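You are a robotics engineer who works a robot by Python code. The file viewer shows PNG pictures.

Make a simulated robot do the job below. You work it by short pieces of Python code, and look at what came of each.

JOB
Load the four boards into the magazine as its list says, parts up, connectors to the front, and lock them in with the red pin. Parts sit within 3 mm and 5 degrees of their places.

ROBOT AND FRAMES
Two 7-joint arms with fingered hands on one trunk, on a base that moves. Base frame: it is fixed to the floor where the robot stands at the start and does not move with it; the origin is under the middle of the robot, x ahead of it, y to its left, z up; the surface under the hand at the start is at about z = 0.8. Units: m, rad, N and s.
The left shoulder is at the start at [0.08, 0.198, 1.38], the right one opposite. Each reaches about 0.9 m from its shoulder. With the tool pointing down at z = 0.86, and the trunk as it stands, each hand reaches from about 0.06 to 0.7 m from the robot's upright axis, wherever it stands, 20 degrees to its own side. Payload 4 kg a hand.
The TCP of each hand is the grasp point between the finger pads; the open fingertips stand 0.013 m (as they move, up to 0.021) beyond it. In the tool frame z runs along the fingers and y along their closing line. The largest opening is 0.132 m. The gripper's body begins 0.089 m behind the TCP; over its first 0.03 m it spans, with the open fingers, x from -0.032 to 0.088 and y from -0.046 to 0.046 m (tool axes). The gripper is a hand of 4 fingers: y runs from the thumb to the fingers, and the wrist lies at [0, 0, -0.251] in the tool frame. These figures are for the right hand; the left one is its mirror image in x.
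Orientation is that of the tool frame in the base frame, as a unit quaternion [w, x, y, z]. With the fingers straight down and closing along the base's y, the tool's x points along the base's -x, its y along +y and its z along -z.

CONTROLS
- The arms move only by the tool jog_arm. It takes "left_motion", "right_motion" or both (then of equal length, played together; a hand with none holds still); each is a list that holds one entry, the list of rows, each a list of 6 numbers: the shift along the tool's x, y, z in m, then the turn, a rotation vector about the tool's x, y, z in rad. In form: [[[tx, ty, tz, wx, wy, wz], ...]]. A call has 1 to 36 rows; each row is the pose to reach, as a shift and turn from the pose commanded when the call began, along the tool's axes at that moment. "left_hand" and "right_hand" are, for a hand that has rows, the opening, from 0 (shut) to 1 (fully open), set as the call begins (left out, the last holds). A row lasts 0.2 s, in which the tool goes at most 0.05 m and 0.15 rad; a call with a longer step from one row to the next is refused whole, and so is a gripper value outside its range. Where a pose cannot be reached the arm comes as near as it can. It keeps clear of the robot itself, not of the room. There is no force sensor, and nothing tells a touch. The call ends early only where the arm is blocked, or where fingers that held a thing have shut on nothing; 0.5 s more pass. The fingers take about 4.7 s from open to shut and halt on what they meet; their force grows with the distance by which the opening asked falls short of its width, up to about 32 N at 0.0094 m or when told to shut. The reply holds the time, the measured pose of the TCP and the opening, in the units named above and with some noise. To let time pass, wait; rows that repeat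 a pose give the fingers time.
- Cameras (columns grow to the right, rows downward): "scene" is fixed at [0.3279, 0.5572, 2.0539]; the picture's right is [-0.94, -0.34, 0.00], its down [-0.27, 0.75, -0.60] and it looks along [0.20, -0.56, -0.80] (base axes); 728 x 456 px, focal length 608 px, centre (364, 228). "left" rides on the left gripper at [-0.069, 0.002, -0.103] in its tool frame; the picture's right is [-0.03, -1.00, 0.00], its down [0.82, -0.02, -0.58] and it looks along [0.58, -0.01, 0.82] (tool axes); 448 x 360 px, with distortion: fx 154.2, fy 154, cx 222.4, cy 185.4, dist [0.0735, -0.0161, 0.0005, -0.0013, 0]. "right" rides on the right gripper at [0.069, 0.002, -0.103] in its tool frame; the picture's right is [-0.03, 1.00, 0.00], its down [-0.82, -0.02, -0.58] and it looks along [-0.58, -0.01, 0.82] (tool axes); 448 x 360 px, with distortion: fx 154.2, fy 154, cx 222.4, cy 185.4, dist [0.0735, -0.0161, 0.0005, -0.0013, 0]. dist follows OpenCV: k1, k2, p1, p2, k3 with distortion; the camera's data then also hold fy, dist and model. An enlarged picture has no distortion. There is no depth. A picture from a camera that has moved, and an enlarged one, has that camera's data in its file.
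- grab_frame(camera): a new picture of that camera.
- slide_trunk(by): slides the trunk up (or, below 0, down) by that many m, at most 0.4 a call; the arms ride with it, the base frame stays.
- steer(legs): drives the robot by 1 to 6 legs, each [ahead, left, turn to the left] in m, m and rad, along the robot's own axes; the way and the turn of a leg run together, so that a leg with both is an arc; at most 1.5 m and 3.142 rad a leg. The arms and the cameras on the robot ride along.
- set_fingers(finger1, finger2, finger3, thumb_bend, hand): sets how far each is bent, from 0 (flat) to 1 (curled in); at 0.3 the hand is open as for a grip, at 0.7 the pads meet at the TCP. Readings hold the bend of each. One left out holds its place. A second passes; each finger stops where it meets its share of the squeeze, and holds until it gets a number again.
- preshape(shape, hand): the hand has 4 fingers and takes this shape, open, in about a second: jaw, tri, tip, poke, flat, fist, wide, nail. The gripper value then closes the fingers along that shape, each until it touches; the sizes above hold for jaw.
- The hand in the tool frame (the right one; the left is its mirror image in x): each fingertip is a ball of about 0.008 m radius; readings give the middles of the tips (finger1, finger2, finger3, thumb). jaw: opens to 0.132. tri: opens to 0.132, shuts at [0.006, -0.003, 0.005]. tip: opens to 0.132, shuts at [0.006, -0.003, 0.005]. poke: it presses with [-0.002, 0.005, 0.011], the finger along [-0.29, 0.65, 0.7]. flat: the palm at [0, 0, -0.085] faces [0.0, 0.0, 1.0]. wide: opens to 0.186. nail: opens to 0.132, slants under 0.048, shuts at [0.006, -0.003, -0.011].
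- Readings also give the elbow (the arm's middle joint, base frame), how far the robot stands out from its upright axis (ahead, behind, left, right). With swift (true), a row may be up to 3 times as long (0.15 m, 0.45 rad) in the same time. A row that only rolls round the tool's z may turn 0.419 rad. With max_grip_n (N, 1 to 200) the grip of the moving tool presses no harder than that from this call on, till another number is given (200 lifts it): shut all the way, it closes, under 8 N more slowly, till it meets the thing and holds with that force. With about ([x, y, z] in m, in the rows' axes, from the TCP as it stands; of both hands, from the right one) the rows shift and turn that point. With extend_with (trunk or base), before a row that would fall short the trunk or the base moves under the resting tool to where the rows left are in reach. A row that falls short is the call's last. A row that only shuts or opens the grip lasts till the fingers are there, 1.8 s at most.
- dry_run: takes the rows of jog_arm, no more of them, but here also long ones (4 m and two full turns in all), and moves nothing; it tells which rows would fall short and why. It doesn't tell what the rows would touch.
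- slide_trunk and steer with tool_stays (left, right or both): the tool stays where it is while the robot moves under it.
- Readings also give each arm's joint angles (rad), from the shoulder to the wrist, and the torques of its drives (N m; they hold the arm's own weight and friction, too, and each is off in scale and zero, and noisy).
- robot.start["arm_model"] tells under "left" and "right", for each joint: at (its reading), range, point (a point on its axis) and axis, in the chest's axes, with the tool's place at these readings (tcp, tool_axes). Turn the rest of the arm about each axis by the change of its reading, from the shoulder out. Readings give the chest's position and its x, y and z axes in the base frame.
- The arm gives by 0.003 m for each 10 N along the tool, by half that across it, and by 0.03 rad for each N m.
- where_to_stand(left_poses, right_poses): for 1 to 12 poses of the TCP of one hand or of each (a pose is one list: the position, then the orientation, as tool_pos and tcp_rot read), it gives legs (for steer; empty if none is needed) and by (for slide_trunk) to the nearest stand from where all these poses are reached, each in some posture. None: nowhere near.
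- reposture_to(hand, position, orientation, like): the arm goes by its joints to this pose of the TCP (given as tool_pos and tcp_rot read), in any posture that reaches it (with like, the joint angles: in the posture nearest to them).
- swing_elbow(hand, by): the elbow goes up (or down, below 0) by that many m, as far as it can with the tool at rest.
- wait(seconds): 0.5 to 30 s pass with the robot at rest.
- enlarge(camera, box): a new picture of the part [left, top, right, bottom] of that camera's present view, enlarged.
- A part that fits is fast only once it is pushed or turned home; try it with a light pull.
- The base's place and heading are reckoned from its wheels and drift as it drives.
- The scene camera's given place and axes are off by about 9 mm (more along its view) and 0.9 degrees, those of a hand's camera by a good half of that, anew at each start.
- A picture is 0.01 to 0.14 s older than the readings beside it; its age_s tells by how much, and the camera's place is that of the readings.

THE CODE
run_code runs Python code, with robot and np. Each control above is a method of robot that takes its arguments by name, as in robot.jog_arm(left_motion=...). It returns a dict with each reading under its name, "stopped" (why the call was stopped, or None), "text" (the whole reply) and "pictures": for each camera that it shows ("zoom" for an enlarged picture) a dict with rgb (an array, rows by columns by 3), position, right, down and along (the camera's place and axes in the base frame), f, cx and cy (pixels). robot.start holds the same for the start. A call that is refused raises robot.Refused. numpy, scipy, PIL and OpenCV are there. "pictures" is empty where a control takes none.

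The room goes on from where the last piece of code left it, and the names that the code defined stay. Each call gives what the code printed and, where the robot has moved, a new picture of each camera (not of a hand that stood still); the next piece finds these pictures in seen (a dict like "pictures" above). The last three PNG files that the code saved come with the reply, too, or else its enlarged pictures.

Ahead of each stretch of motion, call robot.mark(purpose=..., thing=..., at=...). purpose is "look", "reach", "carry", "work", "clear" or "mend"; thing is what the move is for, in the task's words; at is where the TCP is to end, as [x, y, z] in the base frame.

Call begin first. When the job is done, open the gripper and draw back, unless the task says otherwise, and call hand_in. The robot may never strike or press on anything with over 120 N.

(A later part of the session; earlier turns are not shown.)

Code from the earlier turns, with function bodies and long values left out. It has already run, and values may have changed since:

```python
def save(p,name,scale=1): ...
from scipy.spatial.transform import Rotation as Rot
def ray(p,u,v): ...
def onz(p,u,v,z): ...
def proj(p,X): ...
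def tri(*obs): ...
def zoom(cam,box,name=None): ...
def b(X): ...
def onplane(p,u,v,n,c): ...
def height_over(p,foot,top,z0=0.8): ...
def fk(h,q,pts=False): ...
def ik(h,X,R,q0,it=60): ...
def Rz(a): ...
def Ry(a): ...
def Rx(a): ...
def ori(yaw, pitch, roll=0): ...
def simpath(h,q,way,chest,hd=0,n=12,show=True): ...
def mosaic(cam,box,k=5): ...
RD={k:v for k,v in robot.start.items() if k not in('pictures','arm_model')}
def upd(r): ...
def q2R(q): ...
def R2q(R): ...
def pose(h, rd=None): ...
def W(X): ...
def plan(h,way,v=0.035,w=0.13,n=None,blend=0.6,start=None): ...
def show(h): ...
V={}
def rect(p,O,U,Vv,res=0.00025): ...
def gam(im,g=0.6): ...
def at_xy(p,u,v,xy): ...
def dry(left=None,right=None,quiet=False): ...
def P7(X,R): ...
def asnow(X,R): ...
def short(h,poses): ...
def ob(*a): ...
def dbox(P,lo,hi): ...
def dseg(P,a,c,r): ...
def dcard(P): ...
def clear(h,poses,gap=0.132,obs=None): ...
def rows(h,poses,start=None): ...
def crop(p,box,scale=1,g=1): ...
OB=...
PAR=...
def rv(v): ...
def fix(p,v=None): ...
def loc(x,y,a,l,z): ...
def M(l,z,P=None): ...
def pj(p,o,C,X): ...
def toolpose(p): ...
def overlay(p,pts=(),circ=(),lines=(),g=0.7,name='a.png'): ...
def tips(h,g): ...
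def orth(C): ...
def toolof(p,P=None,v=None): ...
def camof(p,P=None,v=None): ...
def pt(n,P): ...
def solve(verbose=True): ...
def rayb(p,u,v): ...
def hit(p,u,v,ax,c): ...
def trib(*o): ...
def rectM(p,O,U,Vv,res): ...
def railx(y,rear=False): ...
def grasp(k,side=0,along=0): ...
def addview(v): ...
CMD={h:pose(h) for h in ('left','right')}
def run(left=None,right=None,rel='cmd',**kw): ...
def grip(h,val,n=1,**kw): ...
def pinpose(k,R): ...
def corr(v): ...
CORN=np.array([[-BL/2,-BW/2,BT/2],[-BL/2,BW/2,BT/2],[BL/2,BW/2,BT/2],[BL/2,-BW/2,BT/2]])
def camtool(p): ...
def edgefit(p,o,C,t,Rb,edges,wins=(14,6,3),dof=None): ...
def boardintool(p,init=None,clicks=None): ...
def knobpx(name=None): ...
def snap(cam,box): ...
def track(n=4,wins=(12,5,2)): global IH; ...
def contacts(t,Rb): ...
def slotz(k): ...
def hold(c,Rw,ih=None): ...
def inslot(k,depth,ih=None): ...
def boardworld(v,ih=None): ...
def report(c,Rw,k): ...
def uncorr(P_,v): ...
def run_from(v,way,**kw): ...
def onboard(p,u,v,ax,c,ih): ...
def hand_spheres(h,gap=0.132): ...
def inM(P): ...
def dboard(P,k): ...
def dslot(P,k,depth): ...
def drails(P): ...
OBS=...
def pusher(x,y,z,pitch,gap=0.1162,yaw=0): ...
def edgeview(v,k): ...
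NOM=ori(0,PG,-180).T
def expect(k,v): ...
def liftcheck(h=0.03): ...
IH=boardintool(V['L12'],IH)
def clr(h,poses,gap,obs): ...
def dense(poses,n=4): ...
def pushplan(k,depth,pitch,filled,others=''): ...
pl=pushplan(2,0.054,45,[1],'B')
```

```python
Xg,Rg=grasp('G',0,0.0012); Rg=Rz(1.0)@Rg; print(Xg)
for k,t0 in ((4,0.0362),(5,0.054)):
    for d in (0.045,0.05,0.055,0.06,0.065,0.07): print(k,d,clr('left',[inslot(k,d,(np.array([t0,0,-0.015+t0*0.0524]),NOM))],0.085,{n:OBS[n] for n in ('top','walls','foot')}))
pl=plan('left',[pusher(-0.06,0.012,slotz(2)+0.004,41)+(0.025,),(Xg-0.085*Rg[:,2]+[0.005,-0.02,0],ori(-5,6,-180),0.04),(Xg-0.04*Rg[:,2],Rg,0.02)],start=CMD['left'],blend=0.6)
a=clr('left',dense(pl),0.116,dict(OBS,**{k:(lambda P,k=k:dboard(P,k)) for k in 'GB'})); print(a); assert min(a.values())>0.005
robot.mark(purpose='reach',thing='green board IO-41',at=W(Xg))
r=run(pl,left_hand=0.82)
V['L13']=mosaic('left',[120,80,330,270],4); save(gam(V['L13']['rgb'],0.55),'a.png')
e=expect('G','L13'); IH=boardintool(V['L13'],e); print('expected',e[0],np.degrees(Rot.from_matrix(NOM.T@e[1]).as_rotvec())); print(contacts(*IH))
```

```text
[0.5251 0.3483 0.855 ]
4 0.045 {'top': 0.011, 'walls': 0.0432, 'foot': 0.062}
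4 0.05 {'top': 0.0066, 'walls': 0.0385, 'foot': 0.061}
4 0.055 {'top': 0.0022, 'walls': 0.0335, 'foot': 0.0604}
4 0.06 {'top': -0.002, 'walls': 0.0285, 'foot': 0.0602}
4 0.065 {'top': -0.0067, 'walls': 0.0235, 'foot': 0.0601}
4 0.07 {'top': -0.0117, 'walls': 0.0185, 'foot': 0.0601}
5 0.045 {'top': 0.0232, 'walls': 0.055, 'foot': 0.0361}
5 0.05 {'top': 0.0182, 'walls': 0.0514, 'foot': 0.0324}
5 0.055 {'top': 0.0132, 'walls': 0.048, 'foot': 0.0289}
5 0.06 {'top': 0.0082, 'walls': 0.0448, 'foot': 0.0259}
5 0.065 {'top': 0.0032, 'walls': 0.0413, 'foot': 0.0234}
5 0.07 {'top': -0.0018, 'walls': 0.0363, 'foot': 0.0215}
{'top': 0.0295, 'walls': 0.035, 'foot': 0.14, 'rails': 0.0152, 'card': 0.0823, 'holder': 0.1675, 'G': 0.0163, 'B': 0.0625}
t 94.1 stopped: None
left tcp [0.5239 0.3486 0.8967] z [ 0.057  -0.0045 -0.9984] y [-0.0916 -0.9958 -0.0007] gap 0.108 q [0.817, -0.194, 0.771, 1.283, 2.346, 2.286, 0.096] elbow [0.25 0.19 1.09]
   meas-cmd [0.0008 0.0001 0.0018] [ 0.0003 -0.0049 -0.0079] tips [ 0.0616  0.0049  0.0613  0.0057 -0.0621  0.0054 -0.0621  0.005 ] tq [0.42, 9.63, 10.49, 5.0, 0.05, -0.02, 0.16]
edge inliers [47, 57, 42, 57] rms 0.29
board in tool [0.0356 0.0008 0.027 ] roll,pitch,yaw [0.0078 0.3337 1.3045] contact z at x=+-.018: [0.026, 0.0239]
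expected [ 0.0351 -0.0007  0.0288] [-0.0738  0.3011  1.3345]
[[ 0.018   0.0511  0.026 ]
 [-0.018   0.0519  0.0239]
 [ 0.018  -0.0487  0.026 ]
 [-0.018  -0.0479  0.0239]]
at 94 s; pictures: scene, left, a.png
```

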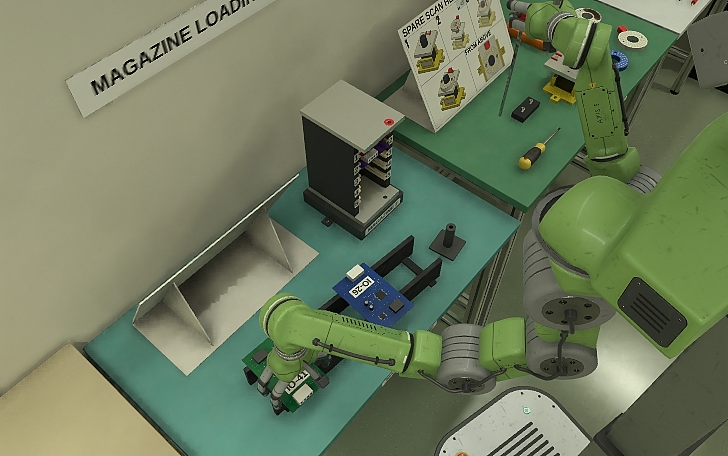

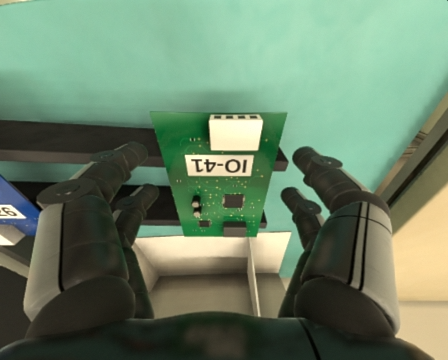

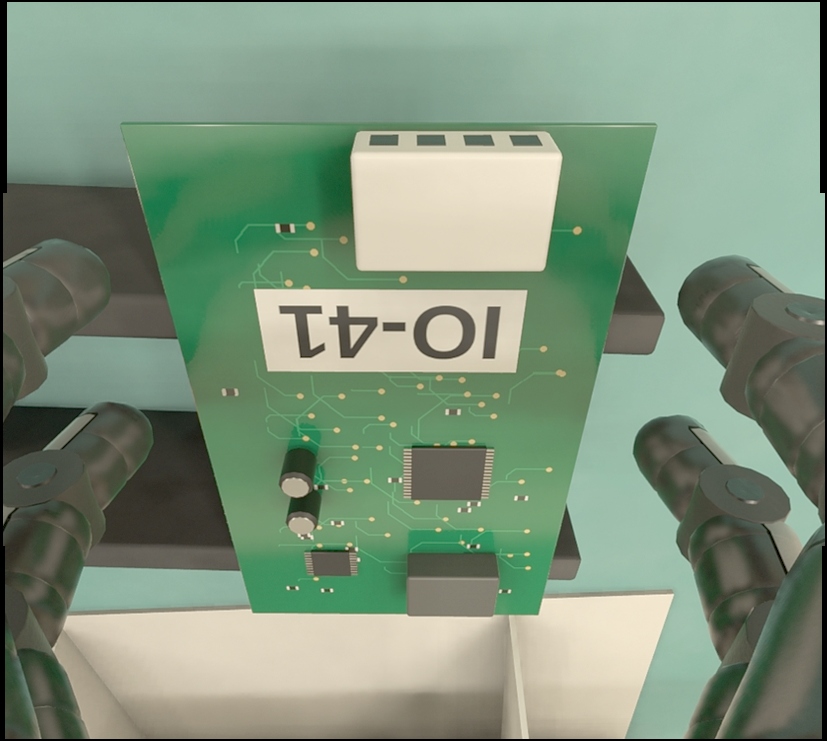

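```python
def descend_close(d):
    global IH
    X,R=CMD['left']; run(plan('left',[(X+R@d,R,0.013)],start=CMD['left'],blend=0.4))
    IH=(IH[0]-d,IH[1]); track(1); c_=contacts(*IH); print(c_)
    assert abs(c_[:,2].mean()+0.015)<0.003 and abs(c_[:,1].mean())<0.0025
    old=IH; grip('left',0.0,n=1,max_grip_n=7); print(RD['left_bend'])
    p=track(2,wins=(20,10,5,2)); save(gam(p['rgb'],0.6),'b.png',2); print(contacts(*IH))
    assert np.linalg.norm(IH[0]-old[0])<0.004 and 0.07<RD['left_finger_gap']<0.09
descend_close(np.array([-0.0003,0.0015,0.040]))
robot.mark(purpose='carry',thing='green board IO-41',at=W(inslot(4,0.052)[0]))
liftcheck()
pl=plan('left',[hold((0.565,0.31,0.94),Rz(-3.5))+(0.03,),hold((0.612,-0.112,slotz(4)),Rz(0.3))+(0.036,),inslot(4,-0.012)+(0.012,)],start=CMD['left'],blend=0.6)
a=clr('left',dense(pl),0.085,dict(OBS,B=lambda P:dboard(P,'B'))); print(a); assert min(a.values())>0.005
r=run(pl); knobpx()
V['L14']=mosaic('left',[100,100,350,340],5); save(gam(V['L14']['rgb'],0.55),'a.png'); IH=boardintool(V['L14'],IH); report(*boardworld('L14'),4)
```

```text
t 95.5 stopped: None
left tcp [0.5263 0.3465 0.8549] z [ 0.0511 -0.0051 -0.9987] y [-0.0834 -0.9965  0.0008] gap 0.108 q [0.81, -0.15, 0.651, 1.258, 2.442, 2.128, 0.206] elbow [0.25 0.19 1.08]
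   meas-cmd [ 0.0016 -0.0004 -0.0001] [-0.0007  0.001   0.0003] tips [ 0.0616  0.0049  0.0613  0.0057 -0.0621  0.0054 -0.0621  0.005 ] tq [0.63, 9.21, 10.71, 5.36, 0.02, -0.09, 0.22]
edge inliers [57, 59, 43, 60] rms 0.34
[ 0.0357 -0.0006 -0.0138] [-0.1542  0.2956  0.7904]
[[ 0.018   0.0495 -0.015 ]
 [-0.018   0.05   -0.017 ]
 [ 0.018  -0.0503 -0.0147]
 [-0.018  -0.0498 -0.0168]]
t 97.9 stopped: None
left tcp [0.5258 0.3457 0.8554] z [ 0.0511 -0.0051 -0.9987] y [-0.0834 -0.9965  0.0008] gap 0.0785 q [0.808, -0.154, 0.651, 1.262, 2.442, 2.128, 0.208] elbow [0.25 0.18 1.08]
   meas-cmd [ 0.0011 -0.0011  0.0004] [-0.0007  0.001   0.0003] tips [ 0.0467  0.0053  0.0464  0.0044 -0.0441  0.0048 -0.0522  0.0047] tq [0.25, 9.59, 11.63, 5.49, -0.04, 0.04, 0.13]
[0.46, 0.47, 0.48, 0.45]
edge inliers [60, 46, 42, 47] rms 0.31
[ 0.036   0.0008 -0.0141] [0.0733 0.2192 1.5271]
edge inliers [60, 46, 42, 48] rms 0.31
[ 0.036   0.0008 -0.0141] [0.0903 0.219  1.5301]
[[ 0.018   0.0512 -0.0151]
 [-0.018   0.0521 -0.0171]
 [ 0.018  -0.0487 -0.0152]
 [-0.018  -0.0477 -0.0172]]
t 99.2 stopped: None
left tcp [0.5239 0.3468 0.8856] z [ 0.0511 -0.0051 -0.9987] y [-0.0834 -0.9965  0.0008] gap 0.0785 q [0.812, -0.187, 0.737, 1.286, 2.367, 2.251, 0.131] elbow [0.25 0.19 1.09]
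   meas-cmd [ 0.0008 -0.0002  0.0007] [-0.0007  0.001   0.0003] tips [ 0.0467  0.0053  0.0464  0.0044 -0.0441  0.0048 -0.0522  0.0047] tq [0.23, 10.17, 11.44, 5.18, -0.06, 0.06, 0.17]
edge inliers [47, 48, 42, 47] rms 0.3
[ 0.0361  0.0007 -0.0139] [-0.0779  0.4001  1.5691]
shift [ 0.0001 -0.0001  0.0002] 0.2502497242544837
{'top': 0.0566, 'walls': 0.0877, 'foot': 0.0901, 'rails': 0.0092, 'card': 0.1619, 'holder': 0.0481, 'B': 0.0252}
t 103.8 stopped: None
left tcp [ 0.5929 -0.1244  0.9265] z [ 0.0611 -0.0019 -0.9981] y [-0.0223 -0.9998  0.0005] gap 0.0785 q [-0.332, 0.222, 0.52, 1.145, 2.251, 2.321, 1.269] elbow [0.32 0.04 1.12]
   meas-cmd [-0.0004 -0.0006  0.0013] [-0.002  -0.0018 -0.0003] tips [ 0.0467  0.0053  0.0464  0.0044 -0.0441  0.0048 -0.0522  0.0047] tq [0.97, 14.97, 11.74, 4.62, -0.1, 0.04, 0.18]
knob box [  155   130   159   201 24893] [232.  225.4]
edge inliers [60, 46, 41, 48] rms 0.28
board in tool [ 0.0361  0.0006 -0.0141] roll,pitch,yaw [0.0361 0.1959 1.5277] contact z at x=+-.018: [-0.0151, -0.0172]
corners NR NL FL FR (mm, slot frame)
 [[-172.1  -50.4    1.1]
 [-172.2   49.4    1.4]
 [ -12.5   49.5    2.2]
 [ -12.4  -50.3    1.8]] angles [ 0.21 -0.27  0.06]
at 104 s; pictures: scene, left, b.png, a.png
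```

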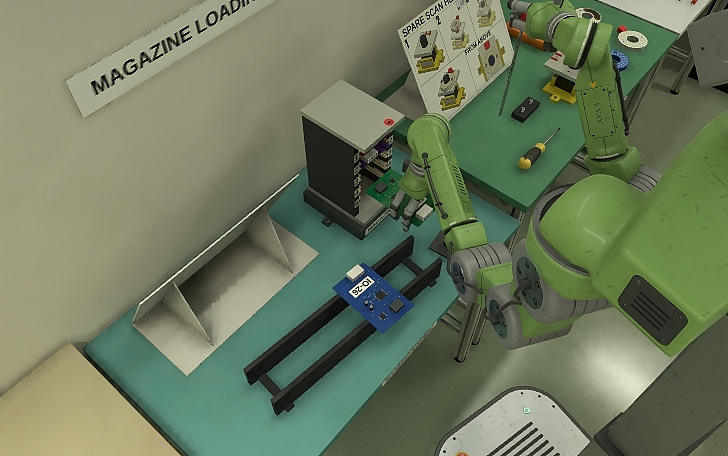

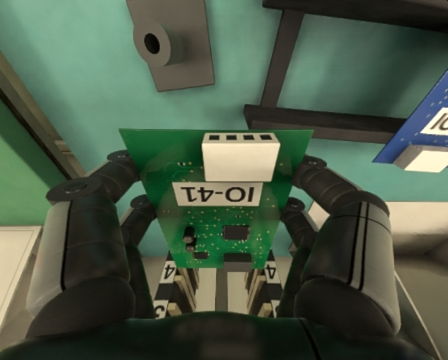

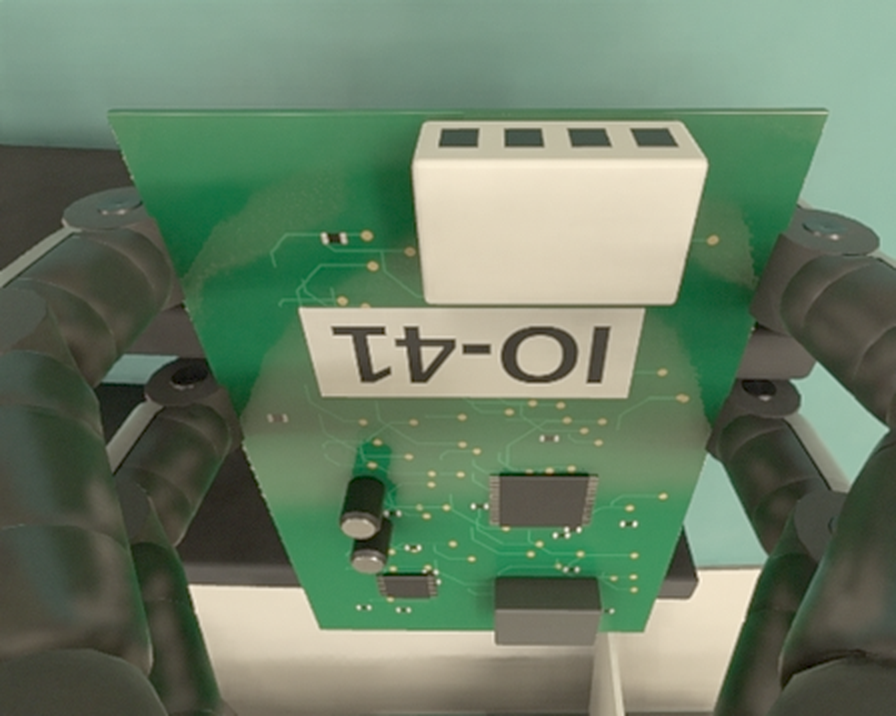

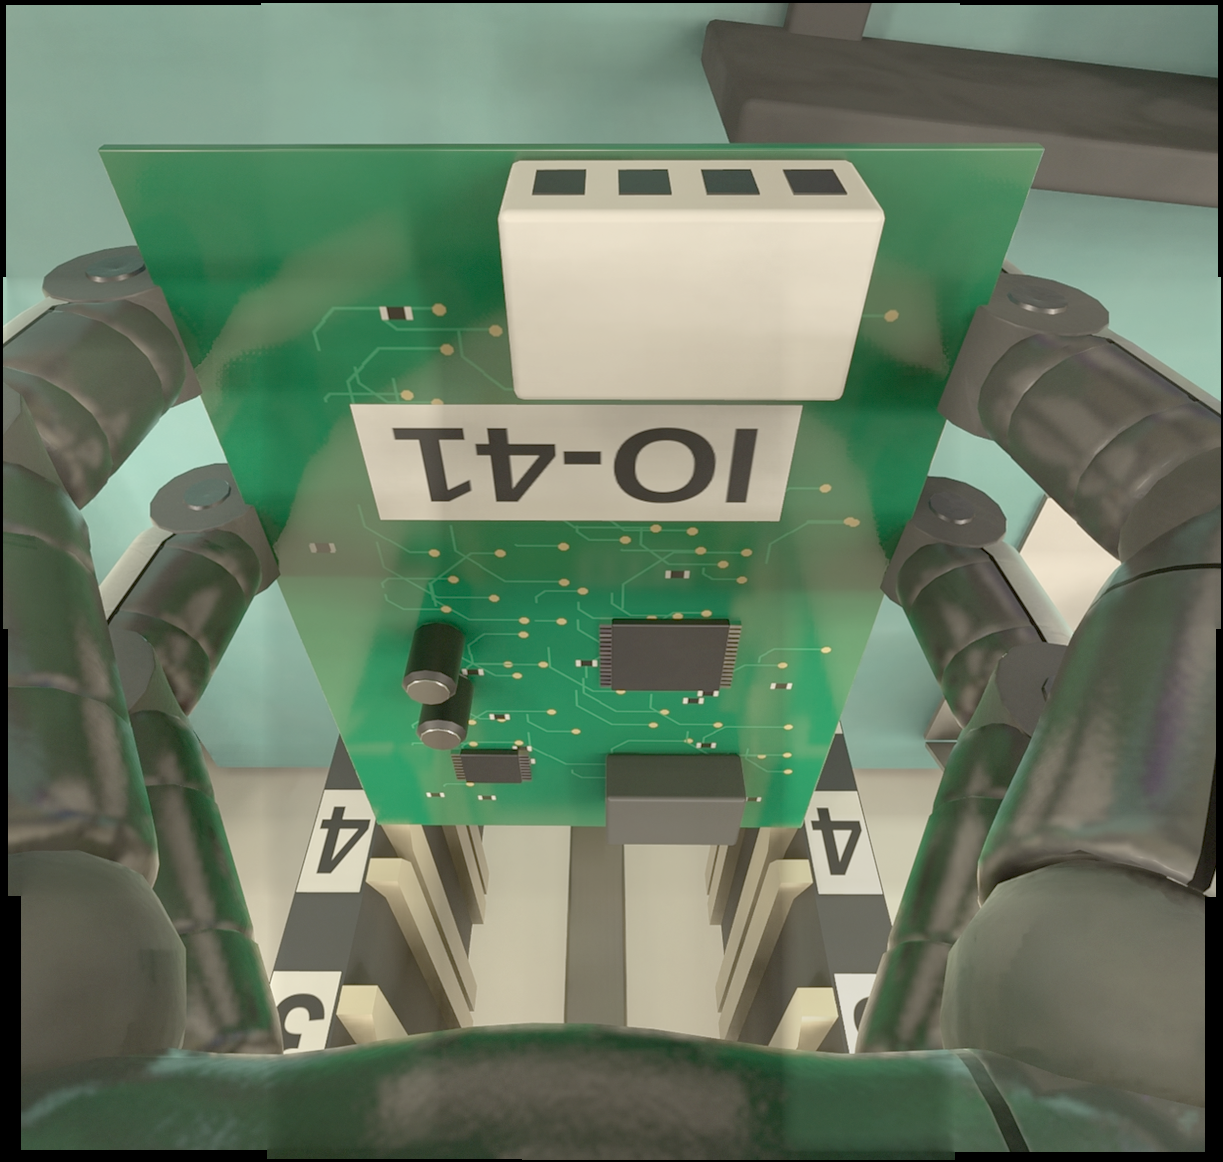

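```python
OB['L14']=dict(R4_OB=(324,789),R4_IT=(360,892),R4_OT=(295,892),L4_OB=(856,791),L4_OT=(882,894),L4_IT=(817,894),R3_IB=(339,971),R3_OB=(270,971),L3_IB=(835,973)); addview('L14'); solve(False)
print(np.array([PAR[f'L14_{i}'] for i in range(6)])); IH=boardintool(V['L14'],IH); report(*boardworld('L14'),4)
a=clr('left',[inslot(4,0.050)],0.085,dict(OBS,s1=lambda P:dslot(P,1,0.152),s2=lambda P:dslot(P,2,0.152))); print(a)
assert np.abs(corr('L14')).max()<0.002 and min(a.values())>0.004
r=run_from('L14',[inslot(4,-0.004)+(0.008,),inslot(4,0.015)+(0.008,),inslot(4,0.050)+(0.012,)])
save(gam(zoom('left',[100,100,350,300])['rgb'],0.6),'a.png',2); save(gam(zoom('scene',[320,105,470,235])['rgb'],0.6),'b.png',1.6)
```

```text
cost 277.96532879100243
[-0.0003  0.0004 -0.0004  0.0002  0.0006  0.0004]
edge inliers [60, 46, 41, 48] rms 0.28
board in tool [ 0.0361  0.0006 -0.0141] roll,pitch,yaw [0.0509 0.2056 1.5369] contact z at x=+-.018: [-0.0151, -0.0171]
corners NR NL FL FR (mm, slot frame)
 [[-172.4  -50.     0.6]
 [-172.6   49.8    1.1]
 [ -12.9   50.1    1.7]
 [ -12.7  -49.7    1.3]] angles [ 0.24 -0.23  0.09]
{'top': 0.0065, 'walls': 0.037, 'foot': 0.0597, 'rails': 0.0705, 'card': 0.1625, 'holder': 0.1116, 's1': 0.0077, 's2': 0.0082}
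t 105.6 stopped: None
left tcp [ 0.656  -0.1255  0.9258] z [ 0.0536 -0.0052 -0.9986] y [-0.0243 -0.9997  0.0039] gap 0.0785 q [-0.262, 0.475, 0.367, 0.948, 2.372, 2.155, 1.307] elbow [0.37 0.03 1.15]
   meas-cmd [ 0.     -0.0019  0.0017] [-0.001   0.0018 -0.0008] tips [ 0.0467  0.0053  0.0464  0.0044 -0.0441  0.0048 -0.0522  0.0047] tq [0.45, 16.42, 12.99, 5.0, 0.02, -0.06, 0.18]
at 106 s; pictures: scene, left, a.png, b.png
```

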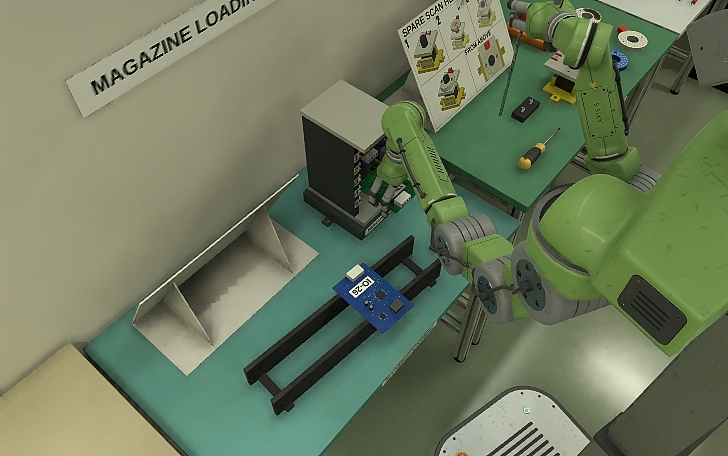

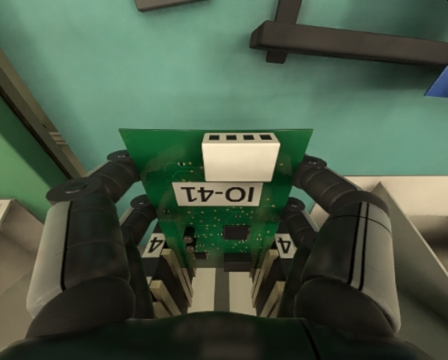

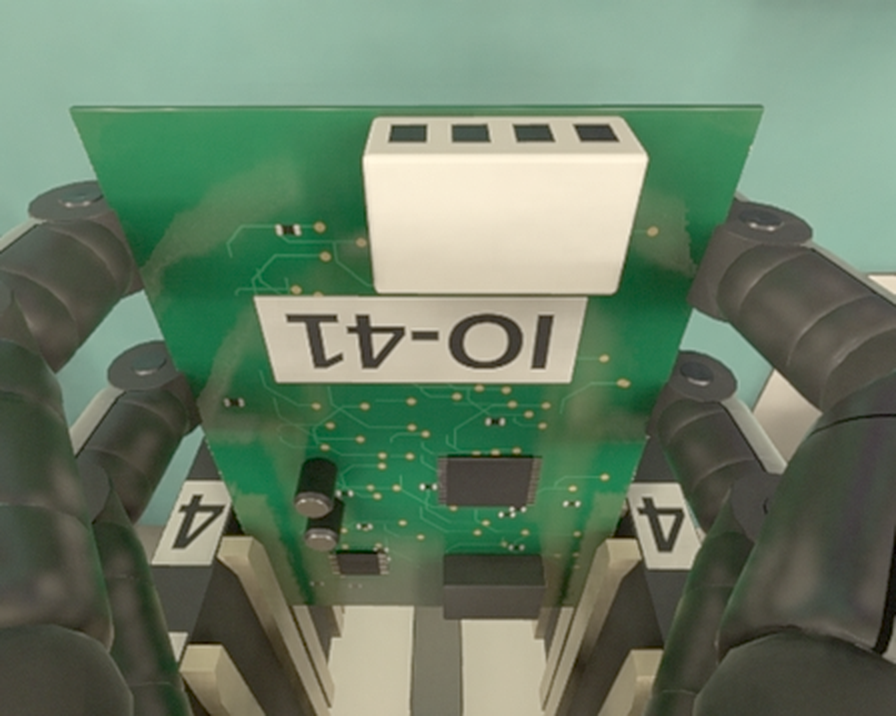

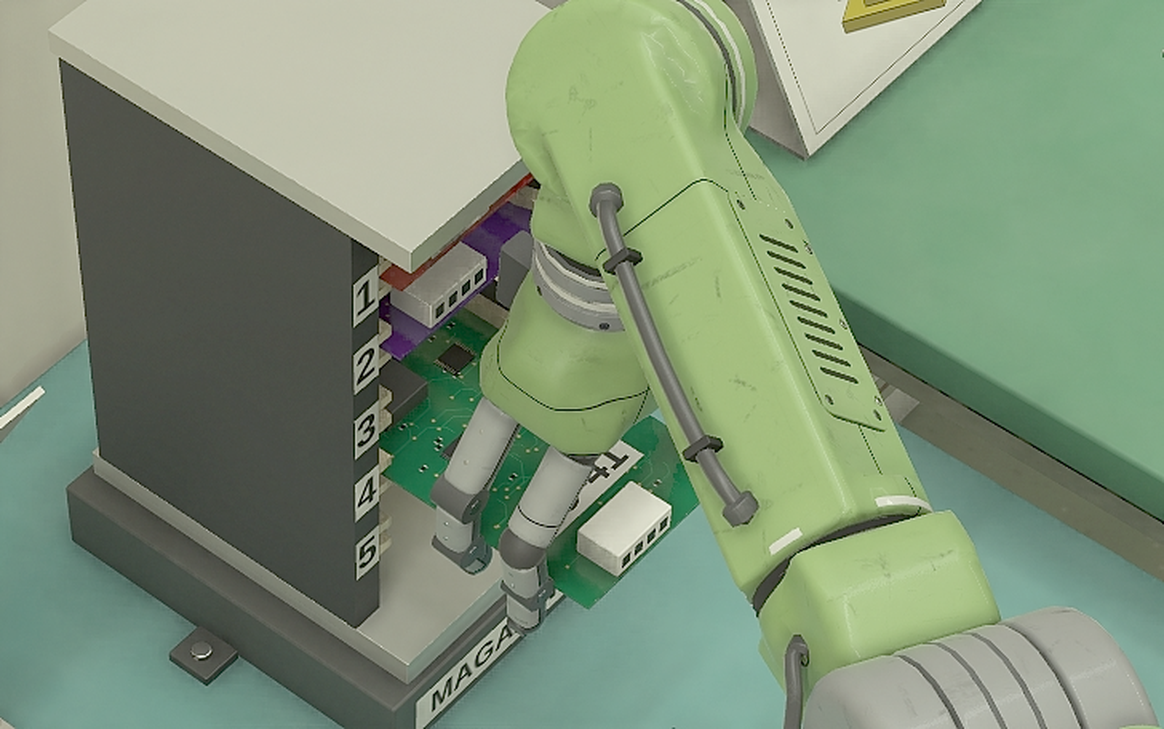

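```python
pl=pushplan(4,0.050,33,[1,2],'B')
robot.mark(purpose='clear',thing='green board IO-41',at=W(CMD['left'][0]))
r=grip('left',0.88,n=1); assert RD['left_finger_gap']>0.112
save(gam(zoom('scene',[335,150,445,235])['rgb'],0.6),'a.png',1.0)
robot.mark(purpose='work',thing='green board IO-41',at=W(pl[-1][0]))
r=run(pl)
V['S14']=mosaic('scene',[320,125,440,225],6); save(gam(V['S14']['rgb'],0.6),'b.png',1.4); save(np.vstack([edgeview('S14',k) for k in (1,2,4)]),'c.png'); knobpx()
```

```text
22 {'top': 0.0299, 'walls': 0.0341, 'foot': 0.0662, 'rails': 0.0452, 'card': 0.1163, 'holder': 0.047, 's1': 0.0393, 's2': 0.0311, 'B': 0.053, 'own': 0.0049}
t 107.2 stopped: None
left tcp [ 0.6557 -0.1254  0.926 ] z [ 0.0582 -0.0086 -0.9983] y [-0.0287 -0.9996  0.007 ] gap 0.1168 q [-0.262, 0.471, 0.368, 0.951, 2.37, 2.154, 1.307] elbow [0.37 0.03 1.15]
   meas-cmd [-0.0002 -0.0018  0.0019] [-0.0042 -0.0028 -0.0052] tips [ 0.0662  0.0048  0.0671  0.0052 -0.0667  0.0049 -0.0661  0.005 ] tq [0.71, 16.64, 12.35, 5.01, -0.08, -0.02, 0.15]
t 111.9 stopped: None
left tcp [ 0.6881 -0.0531  0.943 ] z [ 0.5387 -0.0048 -0.8425] y [-0.0086 -1.      0.0002] gap 0.1163 q [-0.222, 0.07, 0.421, 1.44, 2.375, 1.696, 1.499] elbow [0.28 0.08 1.08]
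   meas-cmd [-0.0006 -0.0001  0.0012] [-0.0002  0.007  -0.014 ] tips [ 0.0662  0.0048  0.0667  0.0054 -0.0658  0.0046 -0.0661  0.005 ] tq [2.01, 13.85, 11.45, 5.42, -0.52, -0.89, 0.32]
knob box [  155   130   159   202 24894] [232.  225.3]
at 112 s; pictures: scene, left, a.png, b.png, c.png
```

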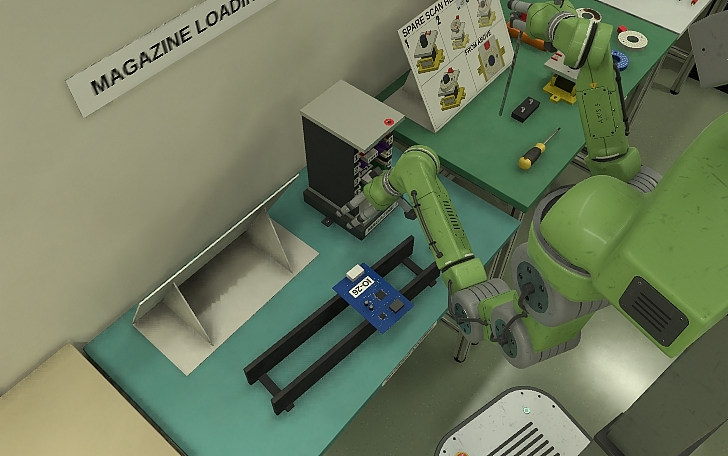

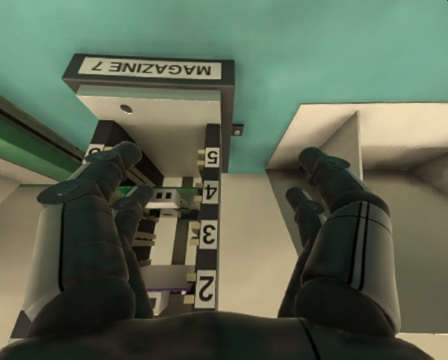

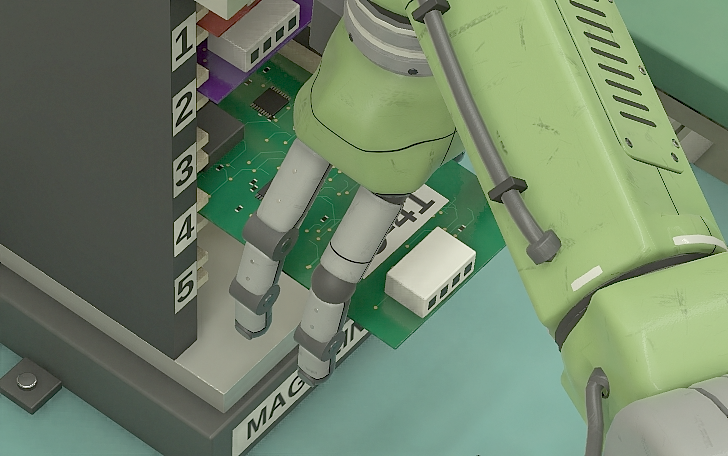

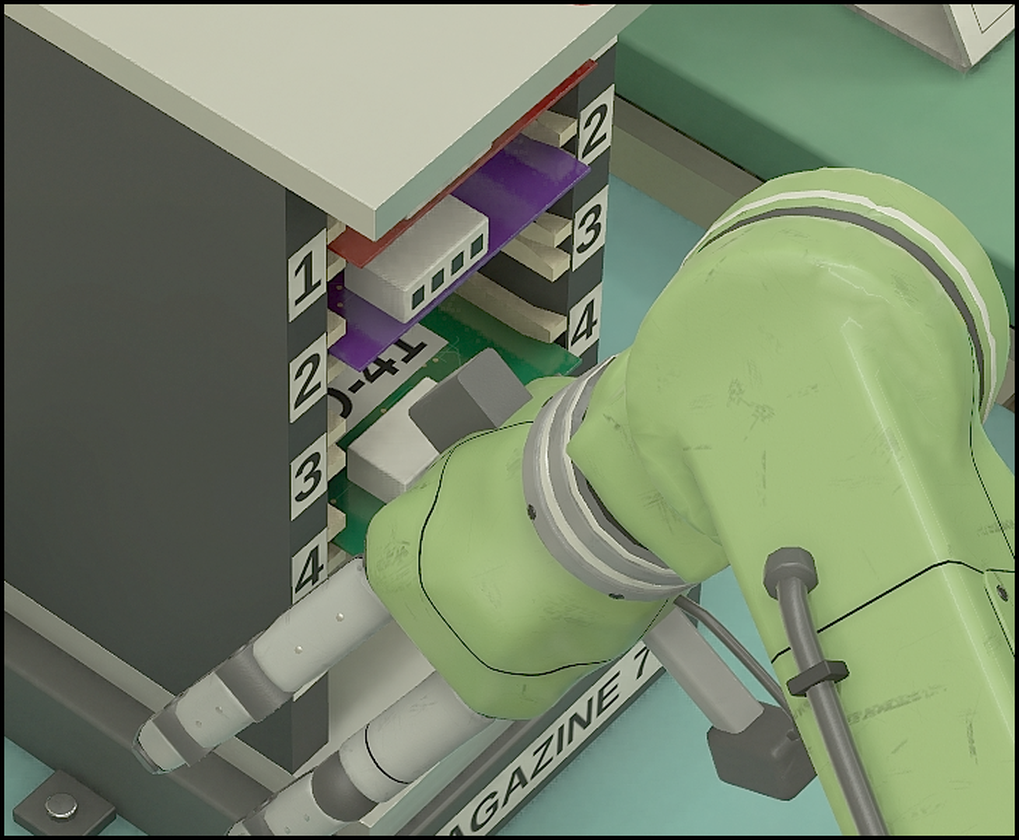

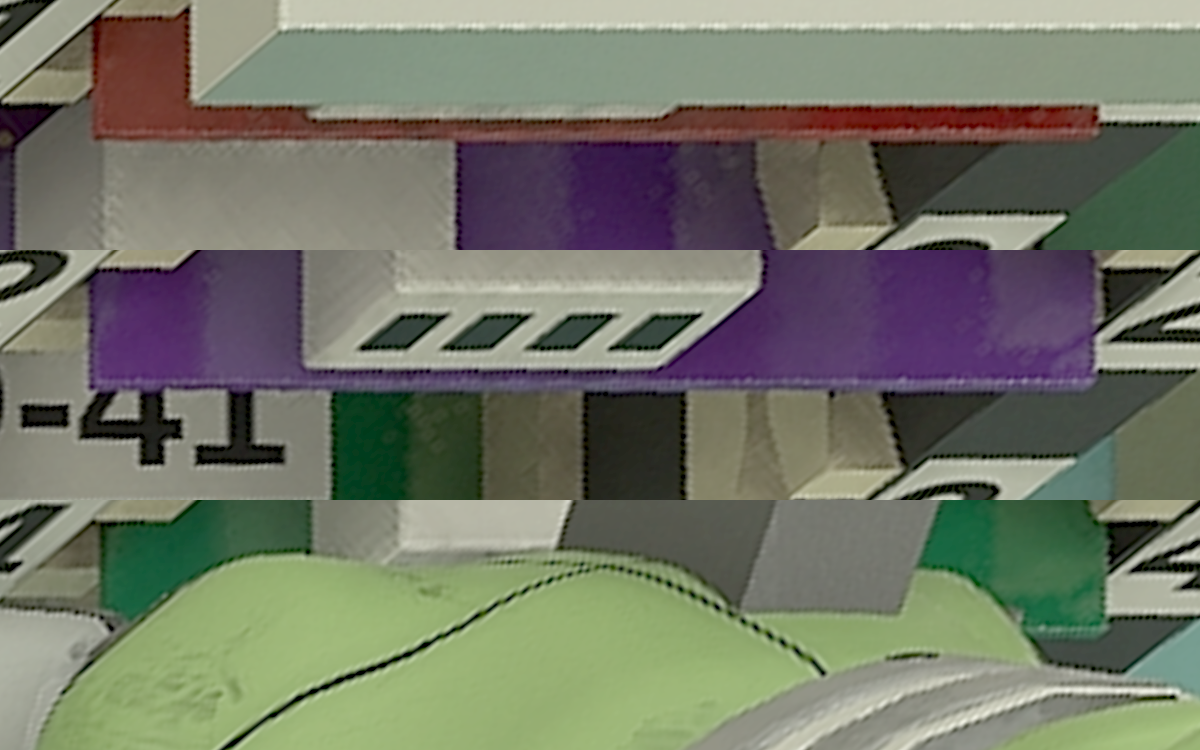

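```python
Xg,Rg=grasp('B',0,-0.0022); Rg=Rz(0.5)@Rg; print(Xg)
pl=plan('left',[pusher(-0.07,0.015,slotz(4)+0.006,26)+(0.025,),((0.60,0.03,0.945),ori(-3,10,-100)),(Xg-0.075*Rg[:,2],ori(-5,-2,-8)),(Xg-0.04*Rg[:,2],Rg,0.02)],start=CMD['left'],blend=0.5,w=0.145)
a=clr('left',dense(pl),0.116,dict(OBS,B=lambda P:dboard(P,'B'),s1=lambda P:dslot(P,1,0.152),s2=lambda P:dslot(P,2,0.152))); print(len(pl),a); assert min(a.values())>0.005
robot.mark(purpose='reach',thing='blue board IO-26',at=W(Xg))
r=run(pl,left_hand=0.82)
V['L15']=mosaic('left',[110,90,340,280],4); save(gam(V['L15']['rgb'],0.55),'a.png')
e=expect('B','L15'); IH=boardintool(V['L15'],e); print('expected',e[0],np.degrees(Rot.from_matrix(NOM.T@e[1]).as_rotvec())); print(contacts(*IH))
V['S15']=mosaic('scene',[320,125,440,225],6); save(np.vstack([edgeview('S15',k) for k in (1,2,4)]),'c.png')
```

```text
[0.5867 0.0925 0.855 ]
28 {'top': 0.0323, 'walls': 0.0352, 'foot': 0.0671, 'rails': 0.015, 'card': 0.0902, 'holder': 0.1074, 'B': 0.0164, 's1': 0.0429, 's2': 0.0346}
t 117.7 stopped: None
left tcp [0.5886 0.0927 0.8961] z [-0.0548  0.0029 -0.9985] y [ 0.0958  0.9954 -0.0024] gap 0.1067 q [0.138, -0.185, 1.047, 0.873, 2.342, 2.239, -2.353] elbow [0.3  0.13 1.13]
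   meas-cmd [-0.0001  0.0004  0.0012] [-0.0021  0.0027 -0.0035] tips [ 0.0619  0.0048  0.0617  0.0054 -0.0623  0.0049 -0.0616  0.0053] tq [0.73, 10.46, 12.65, 5.39, 0.1, 0.0, 0.2]
edge inliers [60, 58, 42, 58] rms 0.28
board in tool [ 0.0529 -0.0004  0.0281] roll,pitch,yaw [-0.0544  0.2628  0.6019] contact z at x=+-.018: [0.0261, 0.0241]
expected [ 0.0525 -0.0009  0.0291] [-0.1486  0.138   0.6548]
[[ 0.018   0.0499  0.0261]
 [-0.018   0.0502  0.024 ]
 [ 0.018  -0.0499  0.0262]
 [-0.018  -0.0496  0.0241]]
at 118 s; pictures: scene, left, a.png, c.png
```

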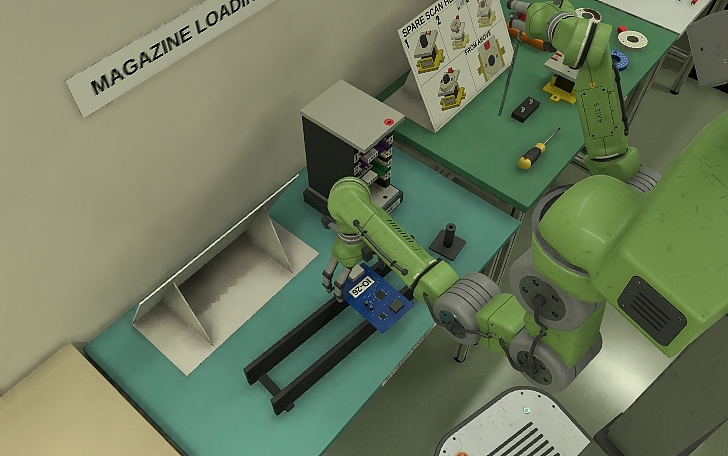

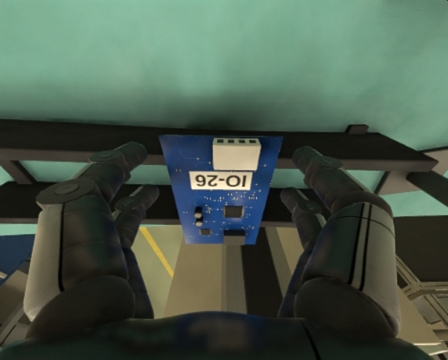

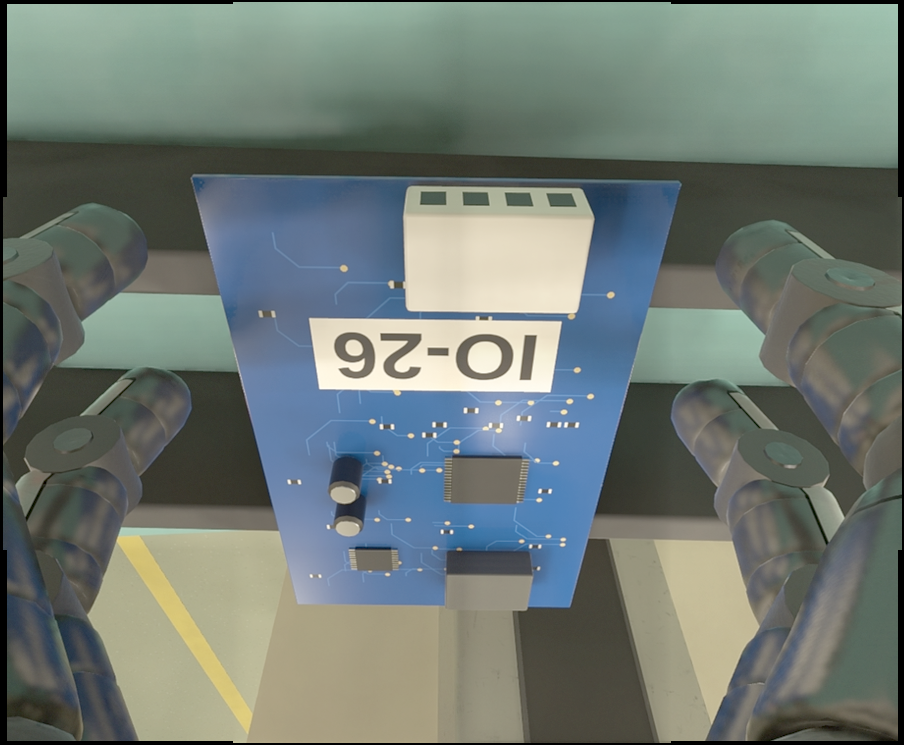

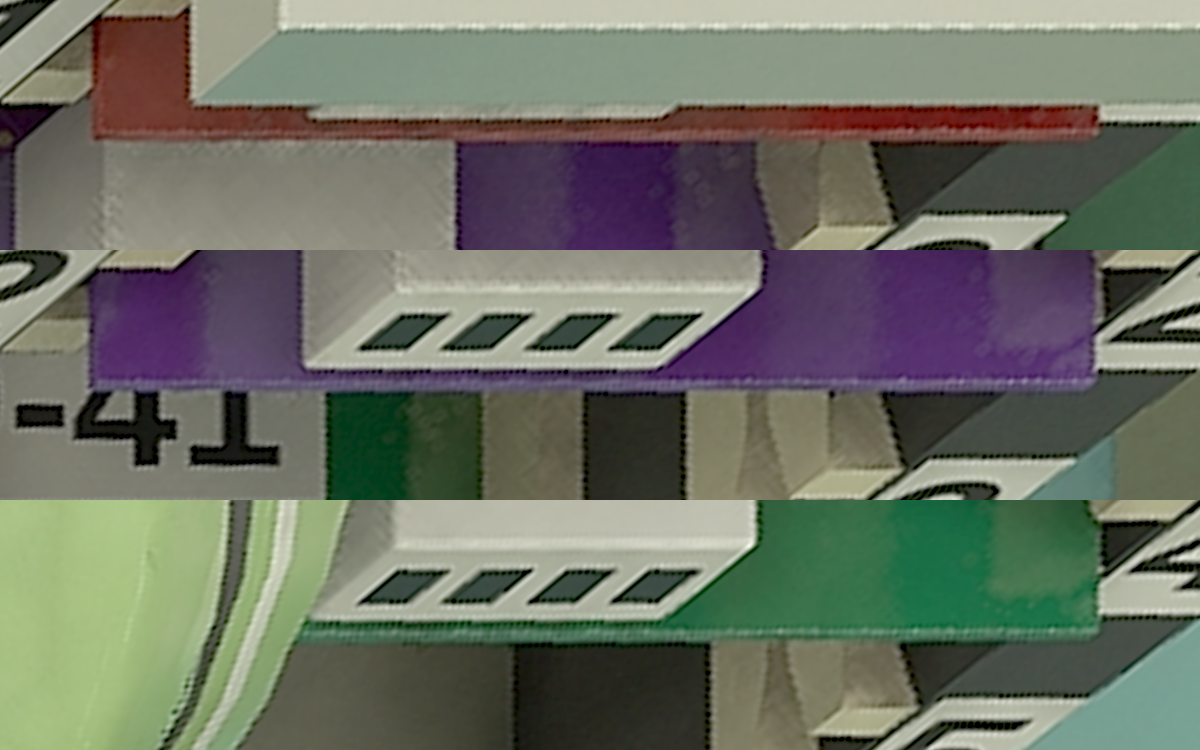

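```python
l15=fix(V['L15'],'tmp'); rl=np.array([IH[0]+IH[1]@onboard(l15,*uv,2,-0.0008,IH) for uv in [(185,250),(185,293),(690,263),(690,308)]]); print(rl)
assert np.abs(rl[:,0]).max()<0.009
descend_close(np.array([0.0,0.0,0.039]))
robot.mark(purpose='carry',thing='blue board IO-26',at=W(inslot(5,0.058)[0]))
liftcheck()
```

```text
[[-0.0088  0.056   0.0253]
 [ 0.0024  0.0587  0.026 ]
 [-0.0085 -0.057   0.0255]
 [ 0.0033 -0.0603  0.0262]]
t 119.3 stopped: None
left tcp [0.5869 0.0932 0.8569] z [-0.0508  0.0034 -0.9987] y [ 0.0935  0.9956 -0.0014] gap 0.1067 q [0.14, -0.154, 0.929, 0.876, 2.424, 2.103, -2.269] elbow [0.29 0.13 1.12]
   meas-cmd [0.0002 0.0008 0.0009] [-0.0015 -0.0013 -0.0011] tips [ 0.0619  0.0048  0.0617  0.0054 -0.0623  0.0049 -0.0616  0.0053] tq [0.86, 10.24, 11.81, 4.92, 0.01, 0.09, 0.17]
edge inliers [59, 60, 43, 60] rms 0.24
[ 0.0528 -0.0006 -0.0113] [-0.0583  0.2021  0.478 ]
[[ 0.018   0.0496 -0.0133]
 [-0.018   0.0499 -0.0153]
 [ 0.018  -0.0502 -0.0132]
 [-0.018  -0.0499 -0.0152]]
t 121.4 stopped: None
left tcp [0.5869 0.0932 0.8567] z [-0.0508  0.0034 -0.9987] y [ 0.0935  0.9956 -0.0014] gap 0.0797 q [0.14, -0.155, 0.929, 0.876, 2.426, 2.103, -2.267] elbow [0.29 0.13 1.12]
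   meas-cmd [0.0002 0.0008 0.0007] [-0.0015 -0.0013 -0.0011] tips [ 0.0467  0.0051  0.0464  0.0045 -0.0458  0.0051 -0.0536  0.0047] tq [0.62, 10.7, 12.04, 5.35, -0.02, 0.16, 0.12]
[0.47, 0.47, 0.47, 0.44]
edge inliers [52, 48, 43, 48] rms 0.21
[ 0.0532 -0.0001 -0.0132] [-0.1403 -1.1447  1.3632]
edge inliers [53, 47, 42, 49] rms 0.19
[ 0.0532 -0.0001 -0.0132] [-0.1623 -1.1412  1.3688]
[[ 0.018   0.0507 -0.0145]
 [-0.018   0.0515 -0.0156]
 [ 0.018  -0.0492 -0.0142]
 [-0.018  -0.0483 -0.0154]]
t 123.0 stopped: None
left tcp [0.589  0.0909 0.8863] z [-0.0508  0.0034 -0.9987] y [ 0.0935  0.9956 -0.0014] gap 0.0797 q [0.138, -0.178, 1.016, 0.88, 2.363, 2.208, -2.33] elbow [0.29 0.13 1.13]
   meas-cmd [ 0.0007 -0.0014  0.0004] [-0.0015 -0.0013 -0.0011] tips [ 0.0467  0.0051  0.0464  0.0045 -0.0458  0.0051 -0.0536  0.0047] tq [0.65, 11.29, 12.02, 4.46, -0.05, 0.08, 0.19]
edge inliers [51, 48, 43, 49] rms 0.22
[ 0.0533 -0.0001 -0.013 ] [-0.1077 -1.2131  1.4074]
shift [0.0001 0.     0.0002] 0.0982090858113497
at 123 s; pictures: scene, left, b.png
```

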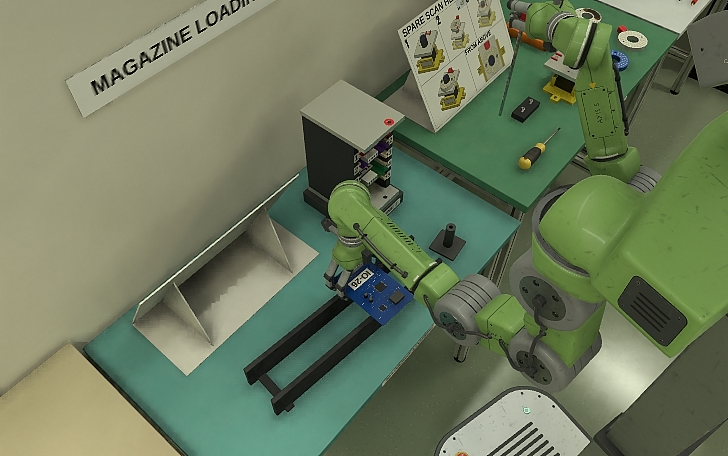

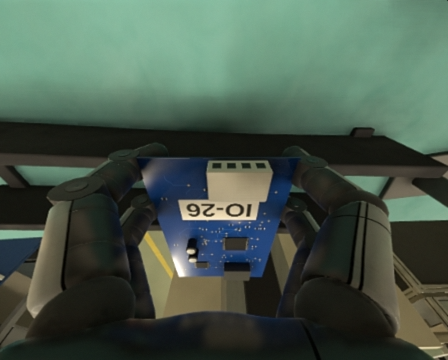

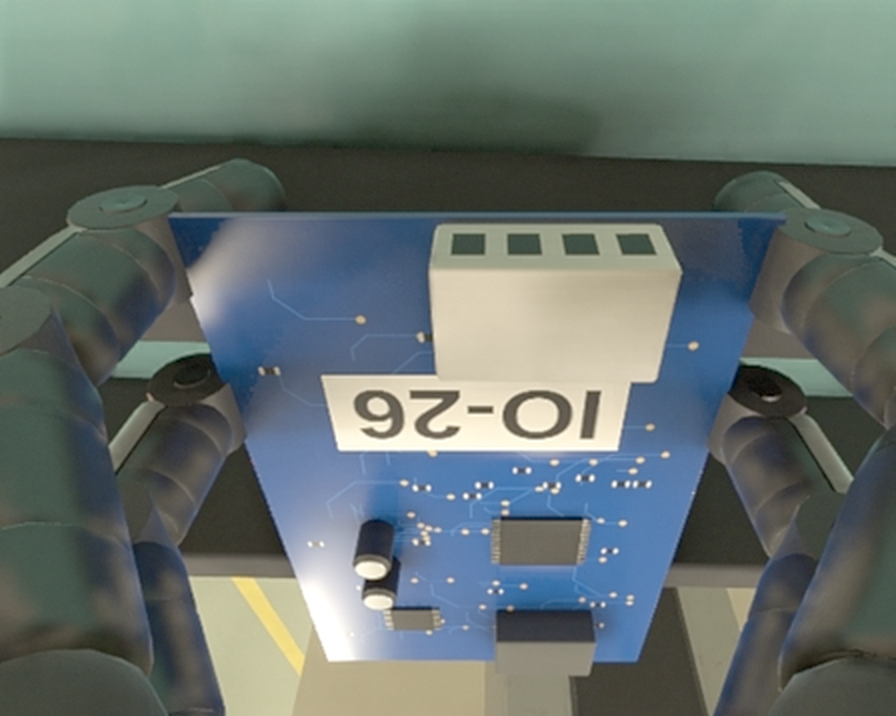

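```python
def tcp_hold(X,yaw): return (np.array(X),Rz(yaw)@IH[1].T)
pre=inslot(5,-0.012); pre=(pre[0]+[0,0,0.001],pre[1])
pl=plan('left',[tcp_hold((0.583,0.086,0.908),188),tcp_hold((0.555,0.01,0.914),270),tcp_hold((0.556,-0.112,0.904),348),pre+(0.01,)],start=CMD['left'],blend=0.6,w=0.14)
obs=dict(OBS,**{f's{j}':(lambda P,j=j:dslot(P,j,0.152)) for j in (1,2,4)})
a=clr('left',dense(pl),0.08,obs); print(len(pl),a)
E=np.array([CORN[i]*(1-s)+CORN[(i+1)%4]*s for i in range(4) for s in np.linspace(0,1,15)])
bb={k:round(float(min(f(X+(IH[0]+E@IH[1].T)@R.T).min() for X,R in dense(pl))),4) for k,f in obs.items()}; print(bb)
assert min(a.values())>0.003 and min(bb.values())>0.01
r=run(pl); knobpx()
V['L16']=mosaic('left',[100,100,350,340],5); save(gam(V['L16']['rgb'],0.55),'a.png'); IH=boardintool(V['L16'],IH); report(*boardworld('L16'),5)
```

```text
27 {'top': 0.0753, 'walls': 0.1008, 'foot': 0.0858, 'rails': 0.0067, 'card': 0.1072, 'holder': 0.0134, 's1': 0.0887, 's2': 0.0837, 's4': 0.0945}
{'top': 0.1745, 'walls': 0.012, 'foot': 0.049, 'rails': 0.034, 'card': 0.188, 'holder': 0.0331, 's1': 0.1361, 's2': 0.0968, 's4': 0.0223}
t 129.0 stopped: None
left tcp [ 0.5746 -0.1258  0.8877] z [ 0.0345 -0.0003 -0.9994] y [-0.0262 -0.9997 -0.0006] gap 0.0796 q [-0.347, 0.227, 0.396, 1.197, 2.318, 2.241, 1.339] elbow [0.31 0.05 1.1 ]
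   meas-cmd [-0.0011 -0.0014  0.0002] [-0.0011 -0.0033 -0.007 ] tips [ 0.0467  0.0051  0.0464  0.0045 -0.0458  0.0051 -0.0536  0.0047] tq [0.24, 13.54, 11.94, 4.86, -0.19, 0.1, 0.26]
knob box [  155   130   159   202 24933] [232.  225.6]
edge inliers [60, 46, 41, 48] rms 0.32
board in tool [ 0.0535 -0.0003 -0.0132] roll,pitch,yaw [-0.3316 -1.3283  1.3807] contact z at x=+-.018: [-0.0142, -0.0153]
corners NR NL FL FR (mm, slot frame)
 [[-173.   -50.8    1.2]
 [-172.3   49.     0.8]
 [ -12.7   47.9    2. ]
 [ -13.3  -51.9    2.4]] angles [-0.24 -0.41 -0.4 ]
at 129 s; pictures: scene, left, a.png
```

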